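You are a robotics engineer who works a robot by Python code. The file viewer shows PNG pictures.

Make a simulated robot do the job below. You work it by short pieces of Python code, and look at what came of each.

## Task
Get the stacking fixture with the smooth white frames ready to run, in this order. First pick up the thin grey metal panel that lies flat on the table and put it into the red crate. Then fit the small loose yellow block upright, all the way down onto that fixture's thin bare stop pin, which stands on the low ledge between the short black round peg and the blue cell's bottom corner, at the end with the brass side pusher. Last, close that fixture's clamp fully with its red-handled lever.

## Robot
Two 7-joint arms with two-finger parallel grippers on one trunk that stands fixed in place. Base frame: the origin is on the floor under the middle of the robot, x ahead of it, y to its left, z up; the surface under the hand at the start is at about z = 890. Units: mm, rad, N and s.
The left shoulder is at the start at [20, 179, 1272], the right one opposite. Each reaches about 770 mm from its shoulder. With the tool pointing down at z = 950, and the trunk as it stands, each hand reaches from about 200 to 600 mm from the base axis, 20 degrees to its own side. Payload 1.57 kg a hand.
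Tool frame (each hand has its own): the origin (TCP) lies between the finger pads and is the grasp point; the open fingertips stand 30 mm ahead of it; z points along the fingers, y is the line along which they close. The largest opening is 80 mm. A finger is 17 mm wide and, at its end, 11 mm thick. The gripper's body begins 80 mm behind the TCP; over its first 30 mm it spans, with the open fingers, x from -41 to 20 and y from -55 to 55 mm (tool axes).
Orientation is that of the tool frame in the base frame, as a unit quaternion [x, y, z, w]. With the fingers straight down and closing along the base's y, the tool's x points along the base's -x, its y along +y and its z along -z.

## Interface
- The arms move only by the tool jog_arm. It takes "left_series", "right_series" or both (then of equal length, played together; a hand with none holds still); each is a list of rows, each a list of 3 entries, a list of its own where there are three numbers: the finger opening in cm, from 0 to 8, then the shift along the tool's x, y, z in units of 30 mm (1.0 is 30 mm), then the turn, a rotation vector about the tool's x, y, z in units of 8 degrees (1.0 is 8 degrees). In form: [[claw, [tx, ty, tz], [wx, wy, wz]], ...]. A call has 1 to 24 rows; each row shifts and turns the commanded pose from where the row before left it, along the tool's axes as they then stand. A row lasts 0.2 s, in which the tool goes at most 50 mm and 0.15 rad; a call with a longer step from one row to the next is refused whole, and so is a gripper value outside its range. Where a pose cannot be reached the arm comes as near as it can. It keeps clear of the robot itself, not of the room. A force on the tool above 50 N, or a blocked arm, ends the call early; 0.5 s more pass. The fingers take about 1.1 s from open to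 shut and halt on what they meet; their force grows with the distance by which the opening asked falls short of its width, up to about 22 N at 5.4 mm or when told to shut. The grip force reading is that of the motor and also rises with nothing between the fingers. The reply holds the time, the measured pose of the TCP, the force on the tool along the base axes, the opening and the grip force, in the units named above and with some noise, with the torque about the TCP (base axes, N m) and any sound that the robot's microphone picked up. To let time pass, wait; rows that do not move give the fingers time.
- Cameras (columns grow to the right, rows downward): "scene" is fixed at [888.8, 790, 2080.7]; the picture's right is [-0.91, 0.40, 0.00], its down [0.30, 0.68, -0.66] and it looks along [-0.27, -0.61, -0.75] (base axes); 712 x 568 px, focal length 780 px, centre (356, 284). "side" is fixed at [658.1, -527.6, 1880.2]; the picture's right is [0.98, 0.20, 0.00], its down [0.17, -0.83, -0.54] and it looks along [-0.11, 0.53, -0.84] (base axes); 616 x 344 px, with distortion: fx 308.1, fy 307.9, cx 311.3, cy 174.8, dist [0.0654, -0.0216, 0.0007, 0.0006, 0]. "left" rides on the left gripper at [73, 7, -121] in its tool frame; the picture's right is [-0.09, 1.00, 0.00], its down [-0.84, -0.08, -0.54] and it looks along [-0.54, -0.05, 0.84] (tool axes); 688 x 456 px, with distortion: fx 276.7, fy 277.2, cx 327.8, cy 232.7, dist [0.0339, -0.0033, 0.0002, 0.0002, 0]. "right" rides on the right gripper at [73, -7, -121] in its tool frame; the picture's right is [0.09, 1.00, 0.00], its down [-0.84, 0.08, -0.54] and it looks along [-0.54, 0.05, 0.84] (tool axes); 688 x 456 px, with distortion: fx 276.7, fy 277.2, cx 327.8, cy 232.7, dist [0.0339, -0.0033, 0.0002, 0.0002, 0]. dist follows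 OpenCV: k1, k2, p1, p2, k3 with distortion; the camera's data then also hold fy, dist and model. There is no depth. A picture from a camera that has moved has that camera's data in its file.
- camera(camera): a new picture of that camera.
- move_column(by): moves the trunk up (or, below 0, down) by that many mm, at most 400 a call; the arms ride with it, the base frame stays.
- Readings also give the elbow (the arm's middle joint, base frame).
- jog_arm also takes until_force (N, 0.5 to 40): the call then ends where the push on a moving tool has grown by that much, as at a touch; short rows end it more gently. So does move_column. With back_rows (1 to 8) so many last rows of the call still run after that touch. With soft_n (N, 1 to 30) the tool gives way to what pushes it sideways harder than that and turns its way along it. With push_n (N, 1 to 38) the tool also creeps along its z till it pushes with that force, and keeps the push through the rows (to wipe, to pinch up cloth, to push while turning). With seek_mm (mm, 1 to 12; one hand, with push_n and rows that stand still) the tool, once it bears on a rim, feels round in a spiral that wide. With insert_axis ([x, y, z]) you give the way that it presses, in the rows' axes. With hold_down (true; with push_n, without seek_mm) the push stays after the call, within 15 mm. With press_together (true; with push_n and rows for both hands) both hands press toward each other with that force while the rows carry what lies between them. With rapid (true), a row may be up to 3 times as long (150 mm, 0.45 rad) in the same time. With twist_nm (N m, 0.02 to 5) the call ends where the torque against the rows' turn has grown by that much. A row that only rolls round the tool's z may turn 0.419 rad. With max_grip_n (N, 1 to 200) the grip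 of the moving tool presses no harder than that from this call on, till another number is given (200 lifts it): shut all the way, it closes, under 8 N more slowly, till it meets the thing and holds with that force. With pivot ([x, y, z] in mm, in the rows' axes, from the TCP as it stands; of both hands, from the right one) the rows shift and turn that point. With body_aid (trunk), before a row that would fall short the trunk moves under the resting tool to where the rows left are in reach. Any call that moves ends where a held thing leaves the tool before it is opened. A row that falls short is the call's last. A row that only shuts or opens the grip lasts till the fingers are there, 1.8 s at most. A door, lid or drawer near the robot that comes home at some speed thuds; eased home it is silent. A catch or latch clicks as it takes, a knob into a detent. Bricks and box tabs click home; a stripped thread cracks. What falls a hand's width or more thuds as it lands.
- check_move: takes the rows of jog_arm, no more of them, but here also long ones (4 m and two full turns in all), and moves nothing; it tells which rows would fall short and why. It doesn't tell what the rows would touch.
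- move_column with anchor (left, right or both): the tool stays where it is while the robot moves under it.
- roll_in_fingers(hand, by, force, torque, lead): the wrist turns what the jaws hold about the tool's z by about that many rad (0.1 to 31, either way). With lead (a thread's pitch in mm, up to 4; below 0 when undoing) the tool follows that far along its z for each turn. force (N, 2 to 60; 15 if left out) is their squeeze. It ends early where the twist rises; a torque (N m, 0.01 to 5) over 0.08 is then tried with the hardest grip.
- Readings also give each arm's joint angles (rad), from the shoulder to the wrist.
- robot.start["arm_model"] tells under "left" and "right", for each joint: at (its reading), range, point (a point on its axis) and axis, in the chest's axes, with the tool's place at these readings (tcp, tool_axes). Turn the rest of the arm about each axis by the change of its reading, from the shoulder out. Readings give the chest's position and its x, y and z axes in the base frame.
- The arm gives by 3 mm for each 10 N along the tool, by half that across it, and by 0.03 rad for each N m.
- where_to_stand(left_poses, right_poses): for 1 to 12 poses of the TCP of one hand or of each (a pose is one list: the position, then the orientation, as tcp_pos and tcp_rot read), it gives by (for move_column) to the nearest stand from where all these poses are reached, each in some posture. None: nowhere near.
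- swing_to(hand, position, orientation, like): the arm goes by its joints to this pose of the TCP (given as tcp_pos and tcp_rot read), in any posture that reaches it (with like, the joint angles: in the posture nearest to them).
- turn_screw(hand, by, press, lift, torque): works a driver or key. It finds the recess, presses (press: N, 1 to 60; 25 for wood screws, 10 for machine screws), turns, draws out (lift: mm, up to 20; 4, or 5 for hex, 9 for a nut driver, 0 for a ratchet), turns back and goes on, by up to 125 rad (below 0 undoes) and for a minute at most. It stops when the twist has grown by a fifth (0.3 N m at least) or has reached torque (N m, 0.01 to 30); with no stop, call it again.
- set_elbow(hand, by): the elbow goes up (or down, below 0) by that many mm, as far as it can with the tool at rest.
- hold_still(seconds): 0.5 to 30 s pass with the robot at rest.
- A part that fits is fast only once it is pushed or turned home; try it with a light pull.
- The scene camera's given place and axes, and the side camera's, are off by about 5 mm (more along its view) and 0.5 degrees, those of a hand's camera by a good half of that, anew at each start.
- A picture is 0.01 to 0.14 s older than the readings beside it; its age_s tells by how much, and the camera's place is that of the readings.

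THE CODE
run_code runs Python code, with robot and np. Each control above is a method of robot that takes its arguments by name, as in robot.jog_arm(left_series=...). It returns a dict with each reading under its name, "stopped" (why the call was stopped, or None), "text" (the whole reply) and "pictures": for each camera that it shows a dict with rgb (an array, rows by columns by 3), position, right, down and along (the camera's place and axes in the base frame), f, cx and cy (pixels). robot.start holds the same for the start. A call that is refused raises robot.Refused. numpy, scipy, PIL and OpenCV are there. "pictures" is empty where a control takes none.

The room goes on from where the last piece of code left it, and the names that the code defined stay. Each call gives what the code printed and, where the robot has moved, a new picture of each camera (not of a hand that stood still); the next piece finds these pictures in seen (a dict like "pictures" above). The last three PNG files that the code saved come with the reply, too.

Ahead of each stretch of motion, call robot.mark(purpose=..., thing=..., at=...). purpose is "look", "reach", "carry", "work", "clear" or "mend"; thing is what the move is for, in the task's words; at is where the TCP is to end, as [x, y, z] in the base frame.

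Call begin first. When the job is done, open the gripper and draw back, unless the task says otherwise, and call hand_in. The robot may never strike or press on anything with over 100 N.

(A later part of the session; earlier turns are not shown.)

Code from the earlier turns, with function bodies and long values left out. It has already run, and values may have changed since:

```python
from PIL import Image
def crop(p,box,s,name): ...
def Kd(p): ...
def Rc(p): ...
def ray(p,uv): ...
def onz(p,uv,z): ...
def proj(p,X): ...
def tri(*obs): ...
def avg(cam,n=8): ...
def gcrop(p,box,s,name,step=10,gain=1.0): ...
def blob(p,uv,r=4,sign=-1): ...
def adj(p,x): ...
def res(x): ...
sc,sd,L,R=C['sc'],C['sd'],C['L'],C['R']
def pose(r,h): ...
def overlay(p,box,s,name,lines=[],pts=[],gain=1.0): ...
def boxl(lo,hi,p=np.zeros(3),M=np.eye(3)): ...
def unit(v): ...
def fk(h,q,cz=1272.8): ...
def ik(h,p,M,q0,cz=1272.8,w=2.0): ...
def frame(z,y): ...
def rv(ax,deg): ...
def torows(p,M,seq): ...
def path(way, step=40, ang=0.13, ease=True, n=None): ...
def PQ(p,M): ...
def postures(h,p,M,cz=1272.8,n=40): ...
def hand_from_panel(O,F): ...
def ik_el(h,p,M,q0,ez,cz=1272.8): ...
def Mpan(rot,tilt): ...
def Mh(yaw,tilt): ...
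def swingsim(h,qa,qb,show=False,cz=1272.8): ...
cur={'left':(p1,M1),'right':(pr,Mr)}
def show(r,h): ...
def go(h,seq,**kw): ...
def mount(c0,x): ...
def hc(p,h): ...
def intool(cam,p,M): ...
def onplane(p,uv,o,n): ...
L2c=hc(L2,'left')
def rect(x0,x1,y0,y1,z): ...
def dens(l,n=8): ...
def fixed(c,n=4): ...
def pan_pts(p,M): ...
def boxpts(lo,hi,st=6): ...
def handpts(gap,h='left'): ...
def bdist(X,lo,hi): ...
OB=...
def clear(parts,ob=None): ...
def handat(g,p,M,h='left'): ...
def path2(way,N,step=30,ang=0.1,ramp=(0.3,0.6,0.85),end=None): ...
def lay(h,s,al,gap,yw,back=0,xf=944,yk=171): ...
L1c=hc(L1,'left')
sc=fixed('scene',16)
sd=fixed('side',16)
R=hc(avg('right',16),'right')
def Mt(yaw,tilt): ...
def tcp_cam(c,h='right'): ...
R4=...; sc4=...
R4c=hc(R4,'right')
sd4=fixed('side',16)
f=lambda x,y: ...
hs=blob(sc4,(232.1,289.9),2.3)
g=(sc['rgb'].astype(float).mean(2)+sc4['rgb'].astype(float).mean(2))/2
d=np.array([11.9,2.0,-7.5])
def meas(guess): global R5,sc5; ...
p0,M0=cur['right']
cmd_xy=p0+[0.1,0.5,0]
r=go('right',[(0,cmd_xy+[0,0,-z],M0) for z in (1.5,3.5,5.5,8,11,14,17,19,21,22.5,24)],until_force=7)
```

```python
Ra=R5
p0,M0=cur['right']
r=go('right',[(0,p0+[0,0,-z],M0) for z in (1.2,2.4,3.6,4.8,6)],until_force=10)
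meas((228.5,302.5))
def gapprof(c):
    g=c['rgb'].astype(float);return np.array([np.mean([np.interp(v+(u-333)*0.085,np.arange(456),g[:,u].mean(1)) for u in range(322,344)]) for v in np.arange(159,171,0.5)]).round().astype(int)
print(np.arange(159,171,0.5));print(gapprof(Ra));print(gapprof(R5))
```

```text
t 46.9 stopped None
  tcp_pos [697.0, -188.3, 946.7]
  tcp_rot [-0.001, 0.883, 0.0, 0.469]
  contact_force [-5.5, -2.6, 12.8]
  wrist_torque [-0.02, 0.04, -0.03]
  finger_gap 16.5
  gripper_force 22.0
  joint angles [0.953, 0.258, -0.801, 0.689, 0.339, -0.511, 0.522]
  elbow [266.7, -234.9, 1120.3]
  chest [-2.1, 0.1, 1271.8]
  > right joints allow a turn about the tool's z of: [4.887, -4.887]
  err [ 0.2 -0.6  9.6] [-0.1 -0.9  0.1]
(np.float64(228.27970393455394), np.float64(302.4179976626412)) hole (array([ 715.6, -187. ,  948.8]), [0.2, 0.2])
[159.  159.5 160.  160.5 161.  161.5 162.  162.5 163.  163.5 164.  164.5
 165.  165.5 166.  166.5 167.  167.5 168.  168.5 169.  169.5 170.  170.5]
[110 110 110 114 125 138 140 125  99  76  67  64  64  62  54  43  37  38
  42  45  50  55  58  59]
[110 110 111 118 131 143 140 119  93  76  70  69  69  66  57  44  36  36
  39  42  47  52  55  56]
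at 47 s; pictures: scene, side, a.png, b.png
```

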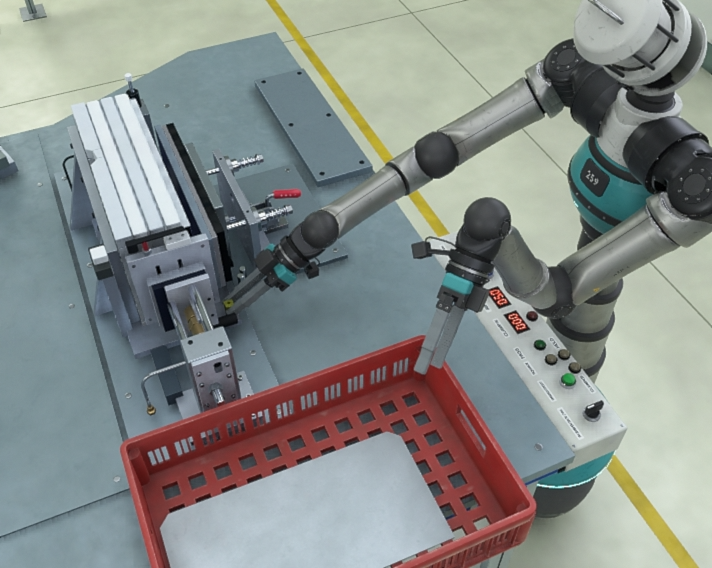

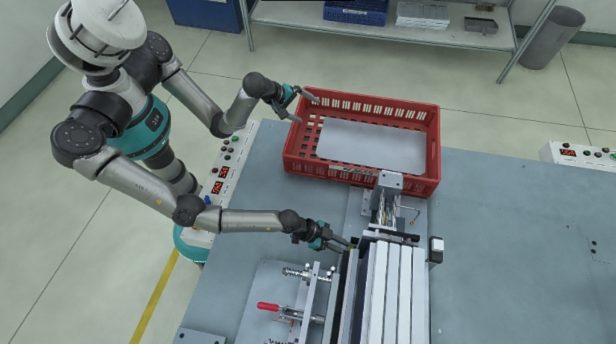

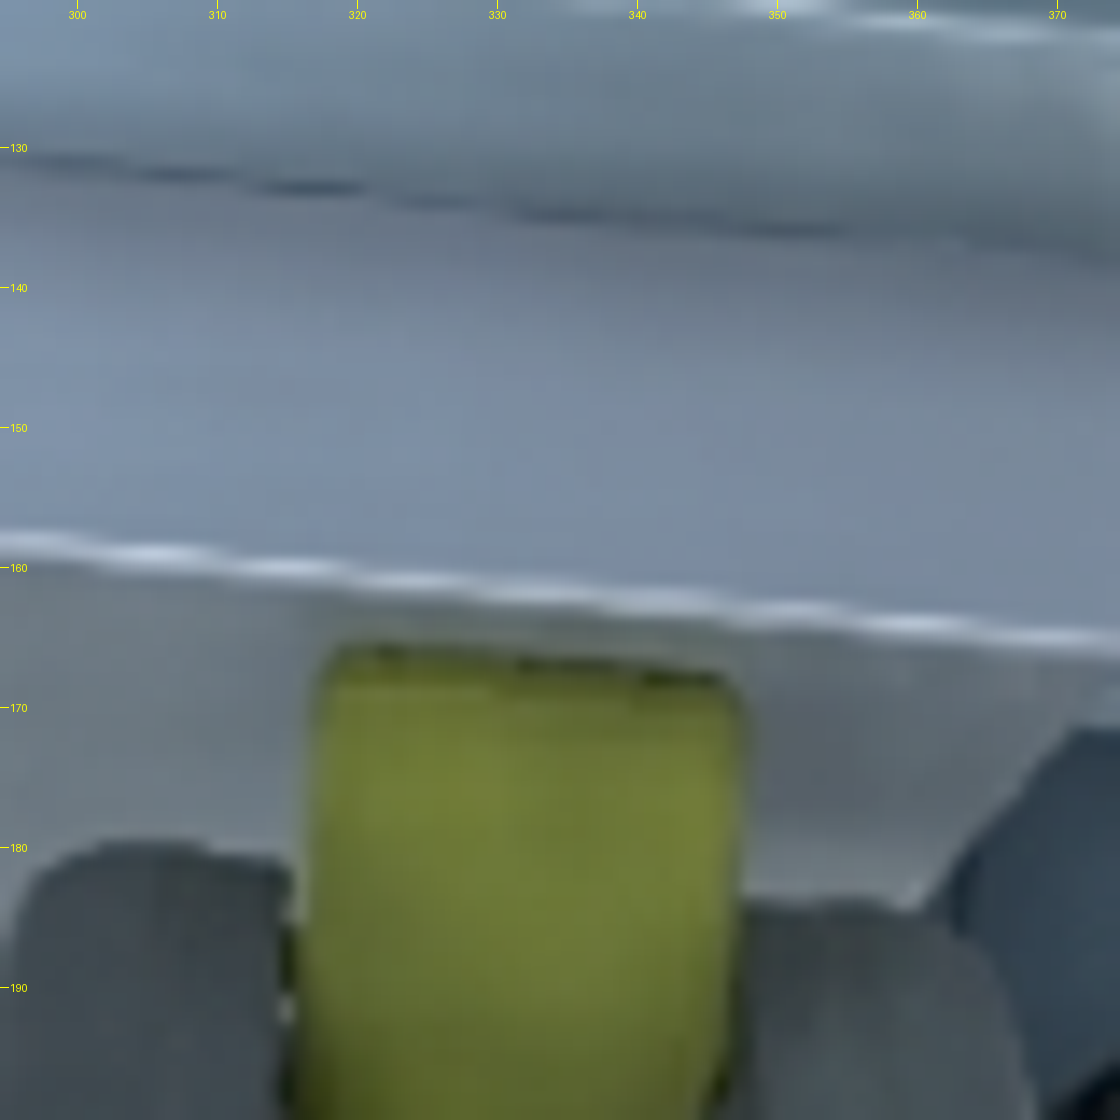

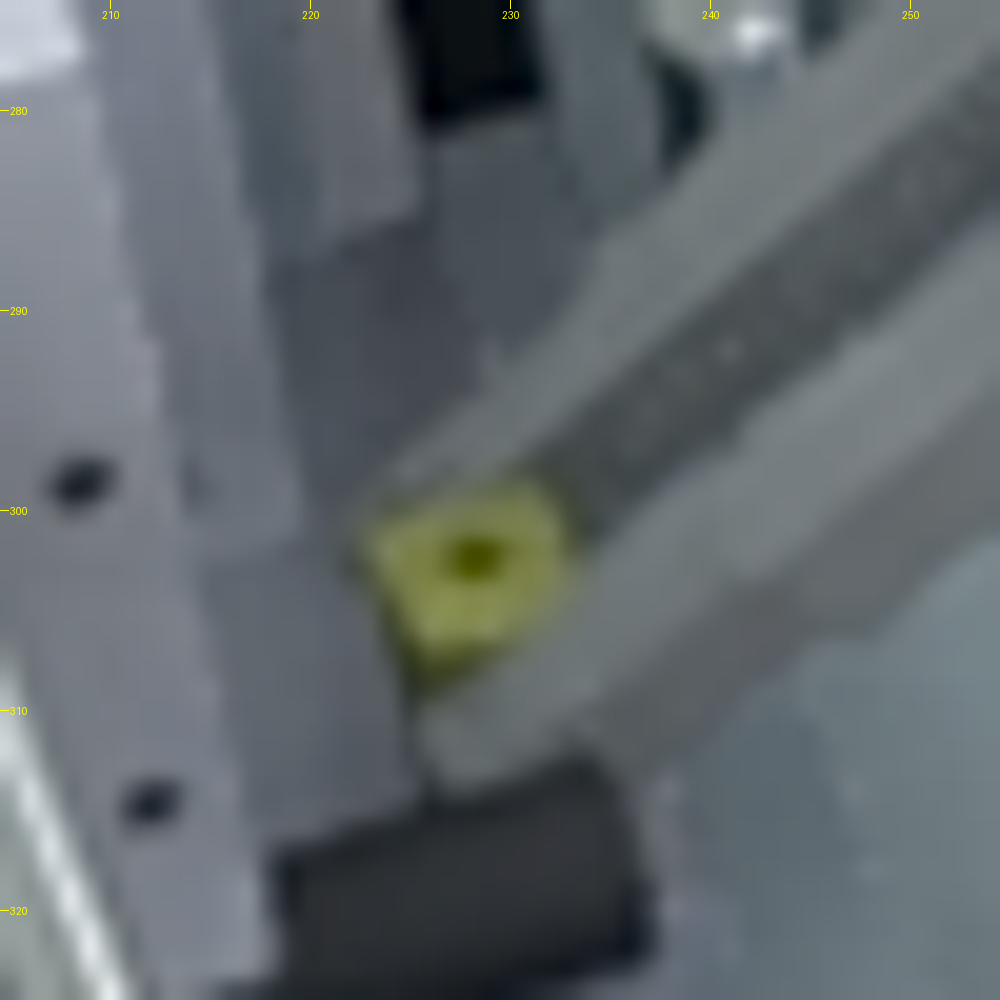

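```python
p0,M0=cur['right'];seat=p0+[0,0,9.6]
r=go('right',[(0,p0+[0,0,z],M0) for z in (4,8,10.5,12,12,12)])
meas((228.5,302.3));print(gapprof(R5))
```

```text
t 48.2 stopped None
  tcp_pos [697.3, -186.9, 949.7]
  tcp_rot [-0.001, 0.887, 0.0, 0.462]
  contact_force [-0.1, 0.2, -0.2]
  wrist_torque [-0.02, -0.01, -0.01]
  finger_gap 16.5
  gripper_force 22.6
  joint angles [0.953, 0.269, -0.799, 0.719, 0.349, -0.546, 0.517]
  elbow [264.4, -234.5, 1120.3]
  chest [0.4, -0.6, 1272.1]
  > right joints allow a turn about the tool's z of: [4.887, -4.887]
  err [0.5 0.8 0.6] [-0.1 -0.   0.1]
(np.float64(228.0652327221439), np.float64(301.52997179125526)) hole (array([ 715.6, -187.5,  951.3]), [0.4, 0.4])
[84 71 66 65 65 64 63 61 60 59 58 56 53 48 43 39 40 46 51 54 58 64 67 67]
at 48 s; pictures: scene, side, a.png, b.png
```

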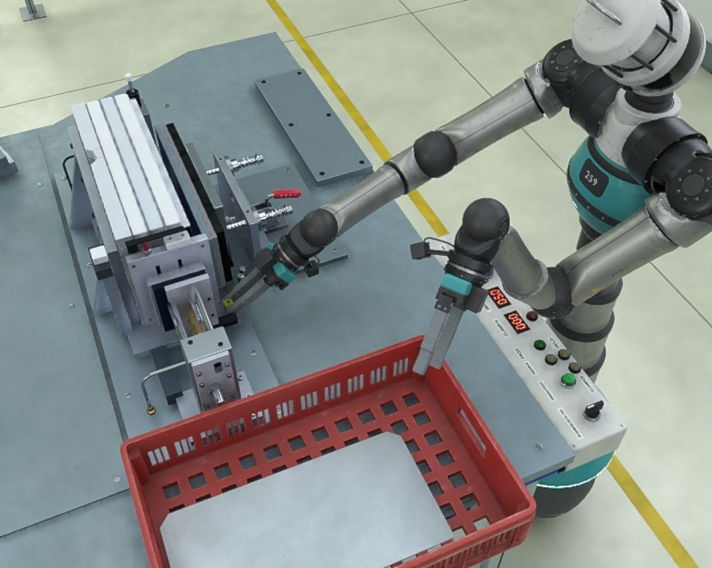

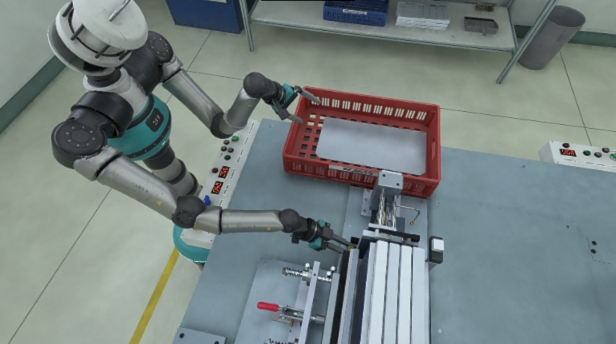

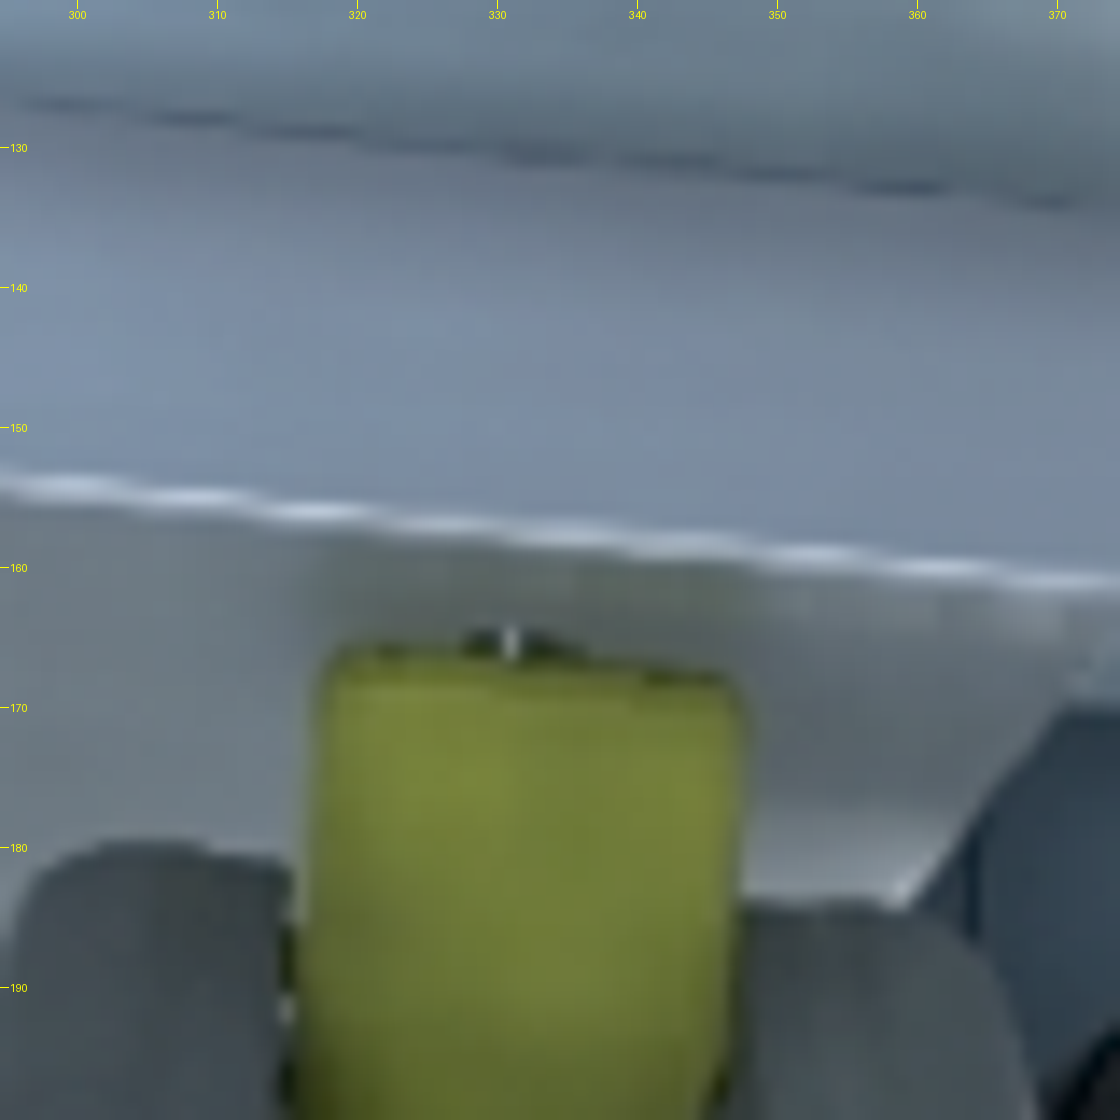

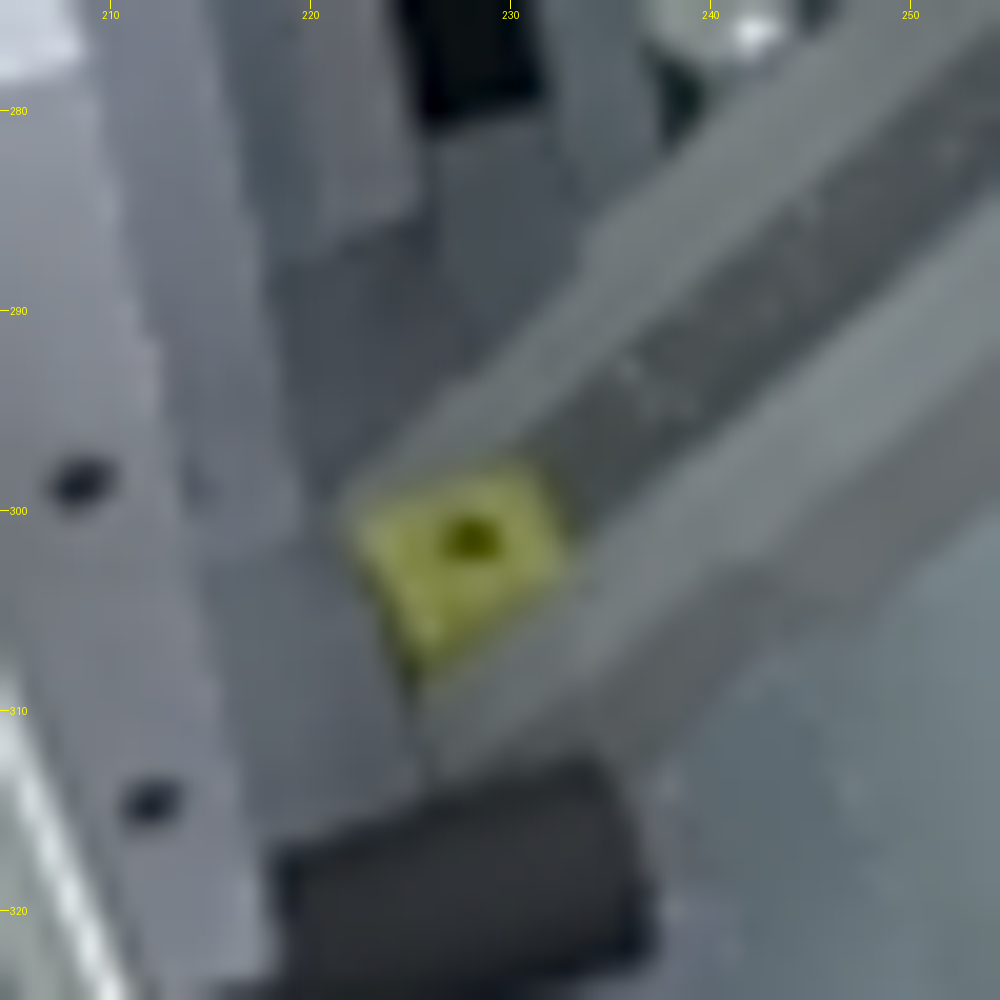

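```python
p0,M0=cur['right'];st=seat+[0,-0.3,0]
robot.mark(purpose='work',thing='small loose yellow block',at=st.tolist())
r=go('right',[(0,st+[0,0,z],M0) for z in (0.8,-0.6,-1.6)])
robot.mark(purpose='clear',thing='small loose yellow block',at=(st-M0[:,2]*50).tolist())
s0=st+[0,-0.4,0]
r=go('right',[(2.1,st+[0,0,-1.6],M0),(2.1,s0,M0),(2.1,s0-M0[:,2]*8,M0),(2.1,s0-M0[:,2]*24,M0),(3.0,s0-M0[:,2]*50,M0)])
R6=hc(avg('right',8),'right');sc6=fixed('scene',16)
gcrop(R6,(280,100,400,200),10,'a.png',10,0.7);gcrop(sc6,(205,280,255,330),20,'b.png',10,0.7);print(blob(sc6,(228.3,302.4),2.3))
```

```text
t 49.0 stopped None
  tcp_pos [698.1, -188.3, 947.8]
  tcp_rot [-0.001, 0.886, 0.0, 0.464]
  contact_force [-0.5, -0.5, 2.9]
  wrist_torque [0.05, -0.03, -0.02]
  finger_gap 16.5
  gripper_force 22.4
  joint angles [0.953, 0.264, -0.799, 0.705, 0.347, -0.531, 0.515]
  elbow [263.5, -236.4, 1120.2]
  chest [0.1, -0.6, 1272.1]
  > right joints allow a turn about the tool's z of: [4.887, -4.887]
  err [ 1.3 -0.3  2.7] [-0.1 -0.3  0.1]
t 50.9 stopped None
  tcp_pos [656.5, -189.3, 975.9]
  tcp_rot [-0.001, 0.887, 0.002, 0.462]
  contact_force [0.3, -0.3, 0.3]
  wrist_torque [-0.01, -0.01, -0.01]
  finger_gap 30.5
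  gripper_force 0.2
  joint angles [0.827, 0.454, -0.805, 1.187, 0.298, -0.78, 0.665]
  elbow [230.4, -285.9, 1102.1]
  chest [0.2, -0.7, 1272.6]
  > right joints allow a turn about the tool's z of: [3.316, -5.061]
  err [ 0.6 -0.9  0.5] [ 0.2 -0.   0.2]
(np.float64(228.0411002213089), np.float64(302.4720202339551))
at 51 s; pictures: scene, right, side, a.png, b.png
```

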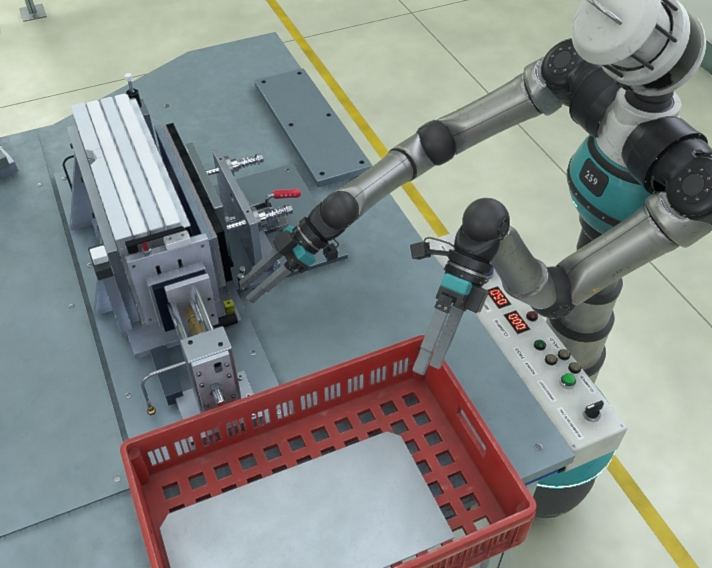

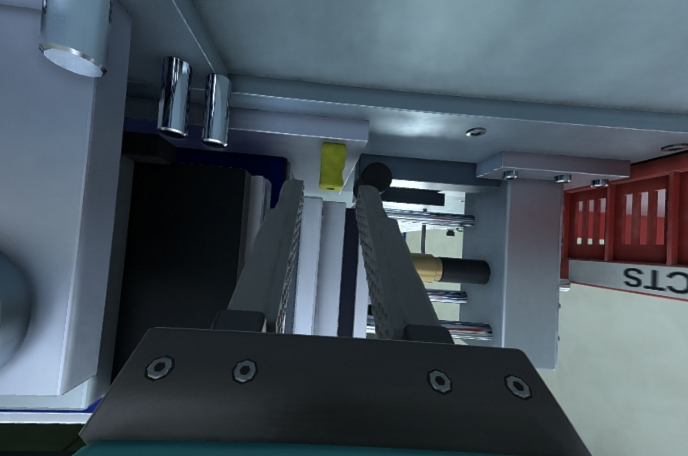

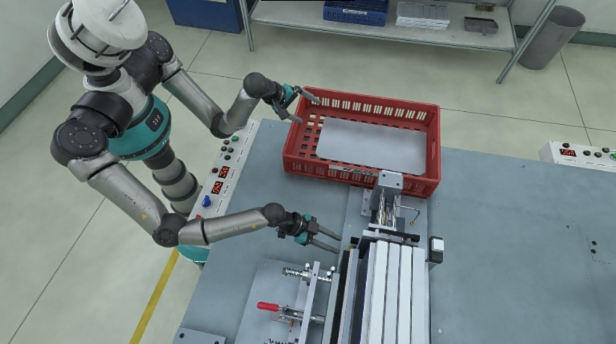

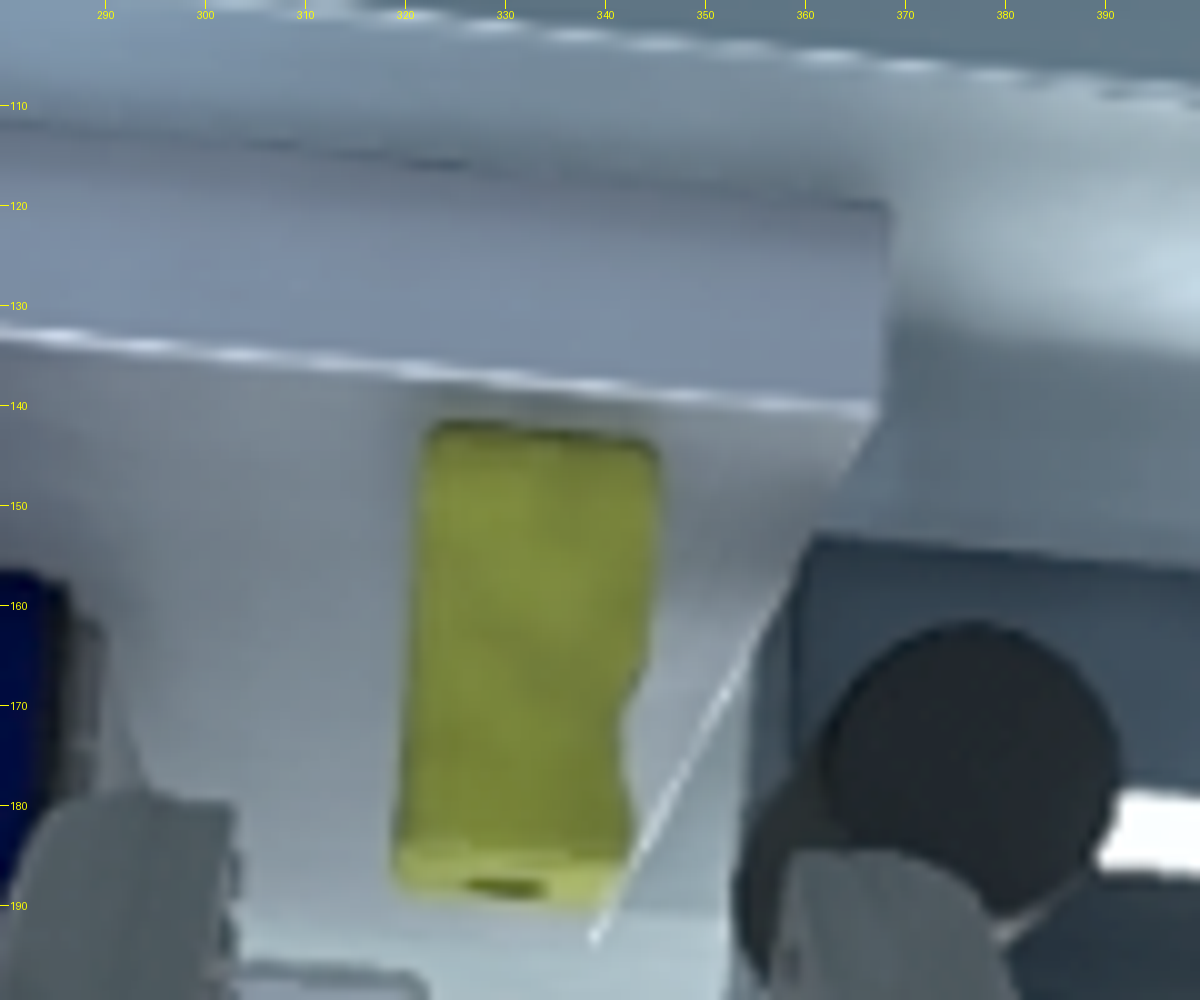

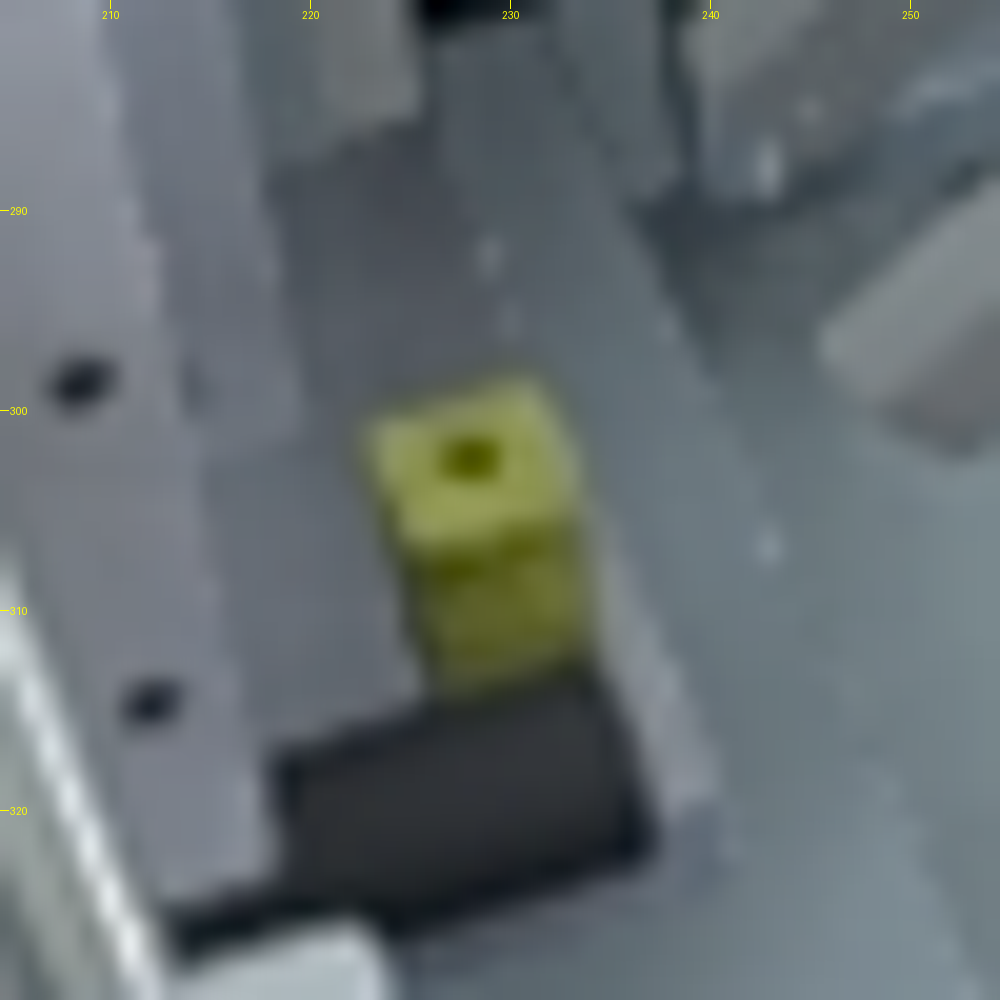

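```python
OB2=dict(vplate=((616,-520,900),(633,-276,1046)),spring1=((536,-326,1008),(617,-300,1034)),spring2=((536,-493,1008),(617,-466,1034)),fl1=((598,-337,997),(617,-289,1045)),fl2=((598,-503,997),(617,-456,1045)),
 post3=((586,-270,900),(602,-255,946)),base=((440,-580,890),(680,-256,903)),plate6=((276,-935,890),(410,-494,910)),table=OB['table'],ctl=((150,-230,800),(270,318,922)),cheeks=((548,-415,903),(617,-389,963)),pad=((676,-560,940),(745,-233,1080)))
Q=np.array([561.3,-402.3,954.4]);G=np.array([502,-402.6,974.9]);Ml0=Mt(0,25)
pL=G-Ml0[:,2]*15;pLp=pL-Ml0[:,2]*55
p0,M0=cur['right']
sq=path([(3,p0,M0),(3.5,np.array([520,-215,1003.]),Mt(0,31)),(4.2,np.array([445,-320,1005.]),Mt(0,27)),(4.5,pLp,Ml0)],step=38)
o=dict(OB2,handle=((484,-412,960),(560,-393,998)))
print(len(sq),min(clear(handat(g,p,M,'right'),o)[0] for g,p,M in sq))
def lev(th,tau,G=G,Q=Q,s=15):
    M=Mt(0,tau);return Q+rv([0,1,0],th)@(G-Q)-M[:,2]*s,M
arc=[(0,)+lev(a,t) for a,t in [(0,25),(30,25),(55,28),(80,45),(100,60),(112,62)]]
for g,p,M in arc: print(p,clear(handat(1.8,p,M,'right'),OB2))
ck=robot.check_move(right_series=torows(p0,M0,sq+arc))['text'];print(ck)
if 'every row' in ck:
    robot.mark(purpose='reach',thing='red-handled lever',at=pL.tolist())
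    r=go('right',sq)
    R7=hc(avg('right',8),'right')
    Image.fromarray(np.clip(255*(R7['rgb']/255.)**.7,0,255).astype(np.uint8)).crop((230,60,430,260)).resize((1200,1200),Image.BICUBIC).rotate(180).save('a.png')
```

```text
10 (14.4, 'f-', 'handle')
[ 488.4 -402.6  981.2] [(31.7, 'f+', 'cheeks'), (31.7, 'f-', 'cheeks')]
[ 506.6 -402.6 1008.1] [(30.5, 'f+', 'cheeks'), (30.5, 'f-', 'cheeks')]
[ 530.8 -402.6 1021.8] [(37.2, 'f+', 'cheeks'), (37.2, 'f-', 'cheeks')]
[ 560.6 -402.6 1027. ] [(28.2, 'f+', 'vplate'), (28.2, 'f-', 'vplate')]
[ 584.3 -402.6 1022.2] [(9.4, 'f+', 'vplate'), (9.4, 'f-', 'vplate')]
[ 595.5 -402.6 1014.9] [(-1.1, 'f+', 'vplate'), (-1.1, 'f-', 'vplate')]
every row is in reach
t 53.4 stopped None
  tcp_pos [438.2, -404.4, 1006.5]
  tcp_rot [0.001, 0.843, 0.002, 0.538]
  contact_force [-0.9, 0.3, -0.2]
  wrist_torque [0.03, -0.03, 0.01]
  finger_gap 44.7
  gripper_force 0.0
  joint angles [-0.616, 1.405, 0.082, 1.925, -0.302, -0.337, 1.696]
  elbow [18.3, -468.7, 1218.7]
  chest [0.0, 0.6, 1273.3]
  > right joints allow a turn about the tool's z of: [5.76, -6.283]
  err [-0.4 -1.8  2. ] [ 0.3 -0.1  0. ]
at 53 s; pictures: scene, right, side, a.png
```

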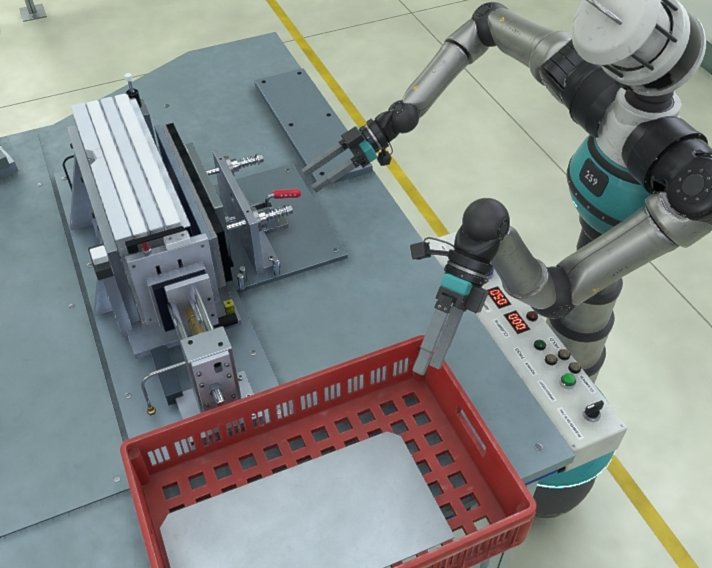

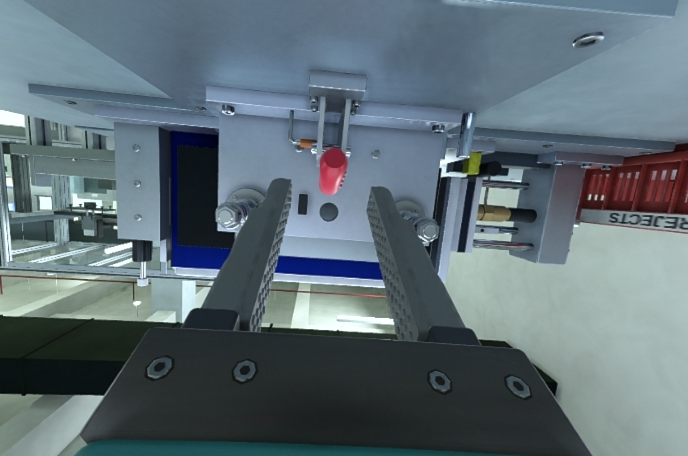

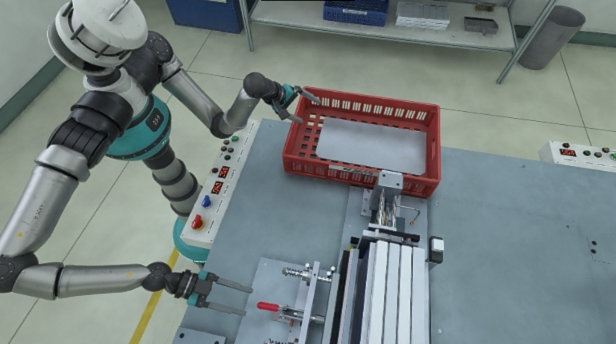

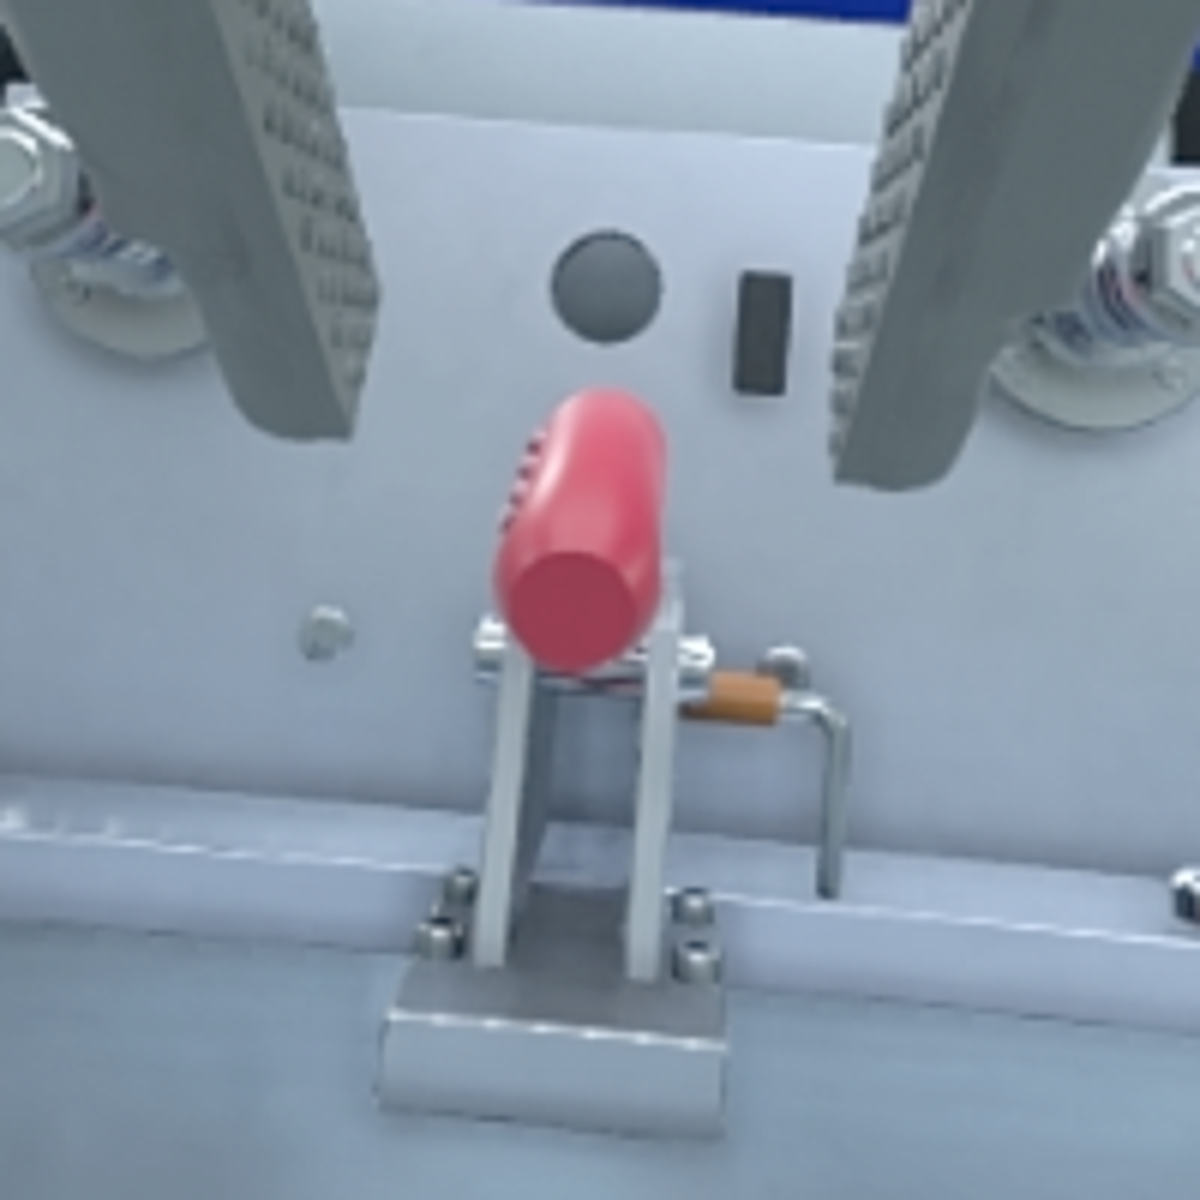

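```python
fr_=lambda X,Y:(230+(1200-X)/6-.5,60+(1200-Y)/6-.5)
print('tip',tri((R7,fr_(571,612)),(R,(271.6,194.3)),(sc,(300.7,192.5)),(sd,(256.7,304.7))))
b1=tri((R7,fr_(487,648)),(R,(281.5,225.5)),(L,(93.5,192.5)),(L2c,(297.8,134.5)));b2=tri((R7,fr_(697,668)),(R,(265,224.7)),(sd,(283.3,317.3)))
print(b1,b2)
Q=(b1[0]+b2[0])/2;print(Q)
sc7=fixed('scene',8);sd7=fixed('side',8)
p0,M0=cur['right'];bias=np.array([0,-1.3,1.2])
robot.mark(purpose='reach',thing='red-handled lever',at=pL.tolist())
sq=path2([(4.5,p0,M0),(3.4,pL-bias,Ml0)],4,ramp=(0.8,),end=(0.45,))
r=go('right',sq+[(0,pL-bias,Ml0)]*2)
R8=hc(avg('right',6),'right')
if 14<r['right_finger_gap']<23:
    robot.mark(purpose='work',thing='red-handled lever',at=lev(90,55,Q=Q)[0].tolist())
    r=go('right',[(0,lev(a,25+a*.3,Q=Q)[0]-bias,Mt(0,25+a*.3)) for a in (2,5,8.5,12)],until_force=14)
    crop(avg('scene',8),(170,130,340,260),7,'a.png')
```

```text
tip (array([ 485.3, -402.8,  970.4]), [0.3, 2.8, 2.1, 2.1])
(array([ 560.6, -387.6,  955. ]), [1.0, 1.1, 1.1, 1.8]) (array([ 562.2, -418.9,  954.4]), [0.5, 0.7, 0.7])
[ 561.4 -403.3  954.7]
t 55.4 stopped None
  tcp_pos [490.1, -402.8, 980.8]
  tcp_rot [0.002, 0.843, 0.0, 0.539]
  contact_force [0.2, -1.7, 0.0]
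  wrist_torque [-0.01, -0.01, -0.02]
  finger_gap 19.5
  gripper_force 22.1
  joint angles [0.103, 1.262, -0.538, 1.707, -0.08, -0.293, 1.386]
  elbow [53.8, -453.4, 1173.2]
  chest [0.0, 0.4, 1273.3]
  > right joints allow a turn about the tool's z of: [5.585, -5.236]
  err [ 1.7 -1.5  0.8] [ 0.1 -0.2 -0.2]
t 56.6 stopped None
  tcp_pos [494.4, -401.7, 991.4]
  tcp_rot [-0.001, 0.861, -0.001, 0.508]
  contact_force [-2.0, -3.4, -2.4]
  wrist_torque [0.08, 0.1, 0.01]
  finger_gap 19.3
  gripper_force 21.4
  joint angles [0.321, 1.335, -0.749, 1.728, 0.187, -0.335, 1.22]
  elbow [68.8, -457.7, 1198.0]
  chest [0.0, 0.1, 1273.3]
  > right joints allow a turn about the tool's z of: [5.585, -5.236]
  err [ 0.1 -0.4 -1.4] [-0.2  0.3  0. ]
at 57 s; pictures: scene, right, side, a.png
```

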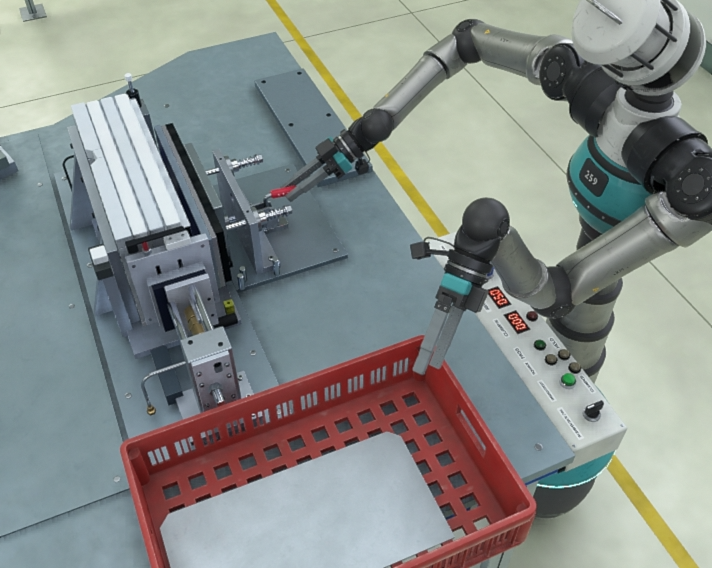

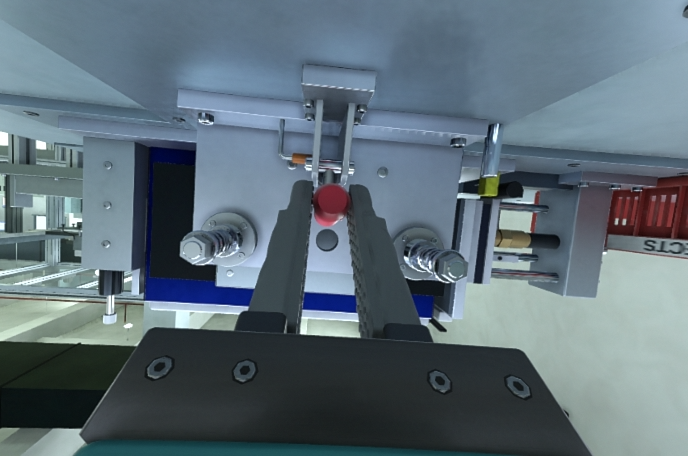

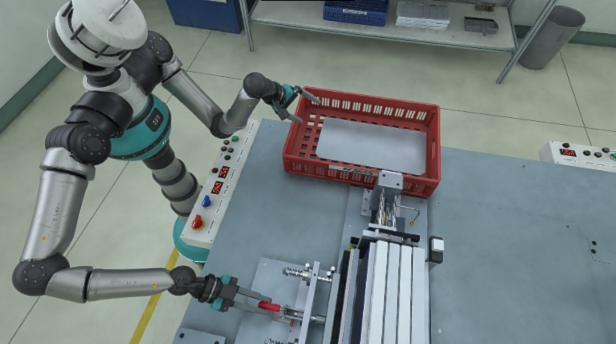

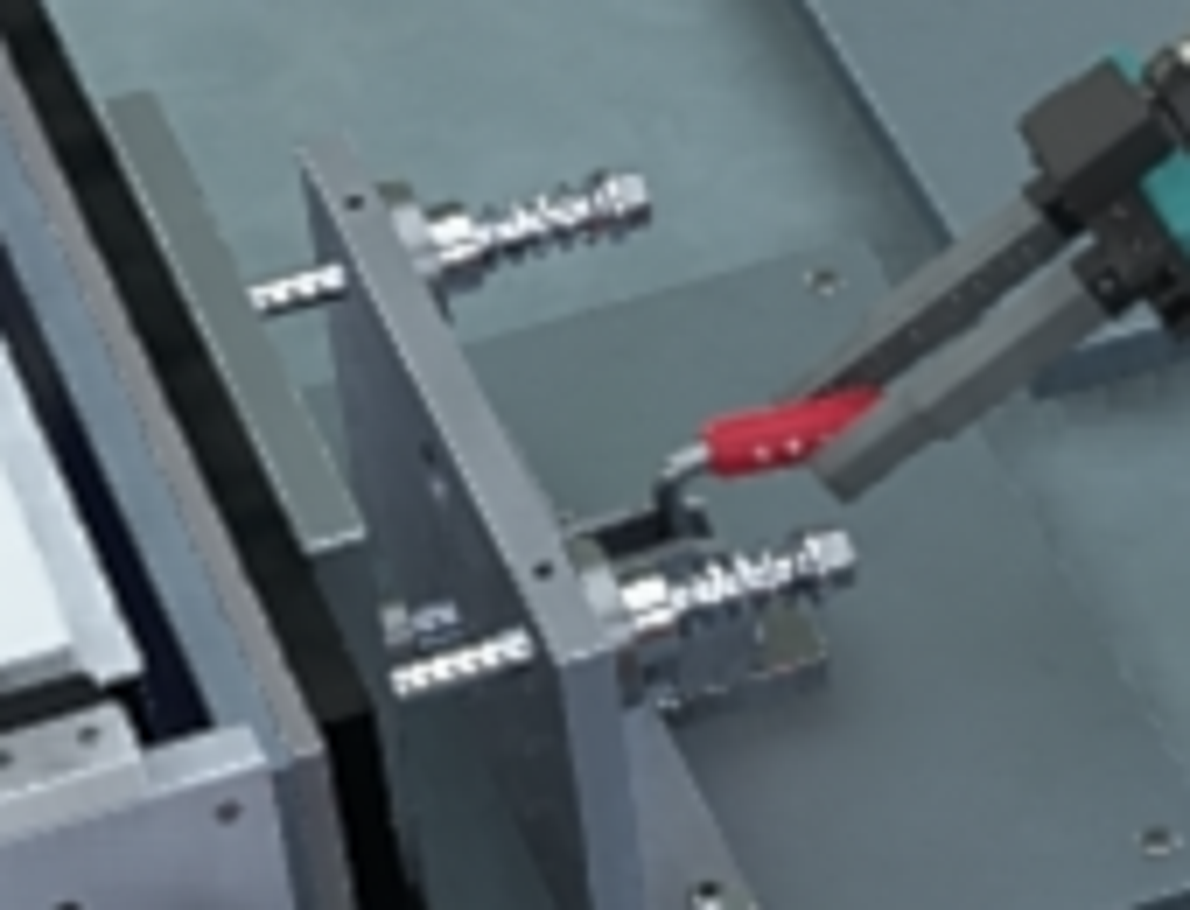

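```python
from scipy.ndimage import map_coordinates
def padshift(n=8):
    # travel of the pad along x, from its top face in the scene picture
    s=fixed('scene',n);X=np.array([[x,y,1078.] for x in np.arange(682,726,1.5) for y in np.arange(-480,-300,12)])
    def smp(c,dx):
        uv=proj(c,X+[dx,0,0]);v=map_coordinates(c['rgb'].astype(float).mean(2),[uv[:,1],uv[:,0]],order=1);return (v-v.mean())/v.std()
    a=smp(sc7,0);ds=np.arange(-10,35,0.25);return ds[np.argmax([(a*smp(s,d)).mean() for d in ds])],s
dx,s_=padshift();print('pad',dx)
bias=np.array([0,0.0,1.0])
if dx>0.2:
    tau=lambda a:np.interp(a,[12,50,100],[28.6,31,62])
    r=go('right',[(0,lev(a,tau(a),Q=Q)[0]-bias,Mt(0,tau(a))) for a in np.arange(16,53,4.5)],until_force=14)
    dx,s_=padshift();print('pad',dx);crop(s_,(170,130,340,260),7,'a.png');crop(s_,(470,270,620,420),6,'b.png')
```

```text
pad 1.25
t 59.0 stopped None
  tcp_pos [525.6, -401.9, 1025.1]
  tcp_rot [-0.001, 0.875, 0.0, 0.484]
  contact_force [-4.3, -0.4, 3.5]
  wrist_torque [-0.16, 0.07, -0.12]
  finger_gap 19.3
  gripper_force 22.3
  joint angles [0.681, 1.311, -0.963, 1.658, 0.674, -0.426, 0.787]
  elbow [92.2, -455.4, 1206.7]
  chest [0.2, -1.3, 1271.8]
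  > right joints allow a turn about the tool's z of: [5.411, -4.887]
  err [-2.5  0.7  4.2] [-0.1 -0.1  0.1]
pad 19.25
at 59 s; pictures: scene, right, side, a.png, b.png
```

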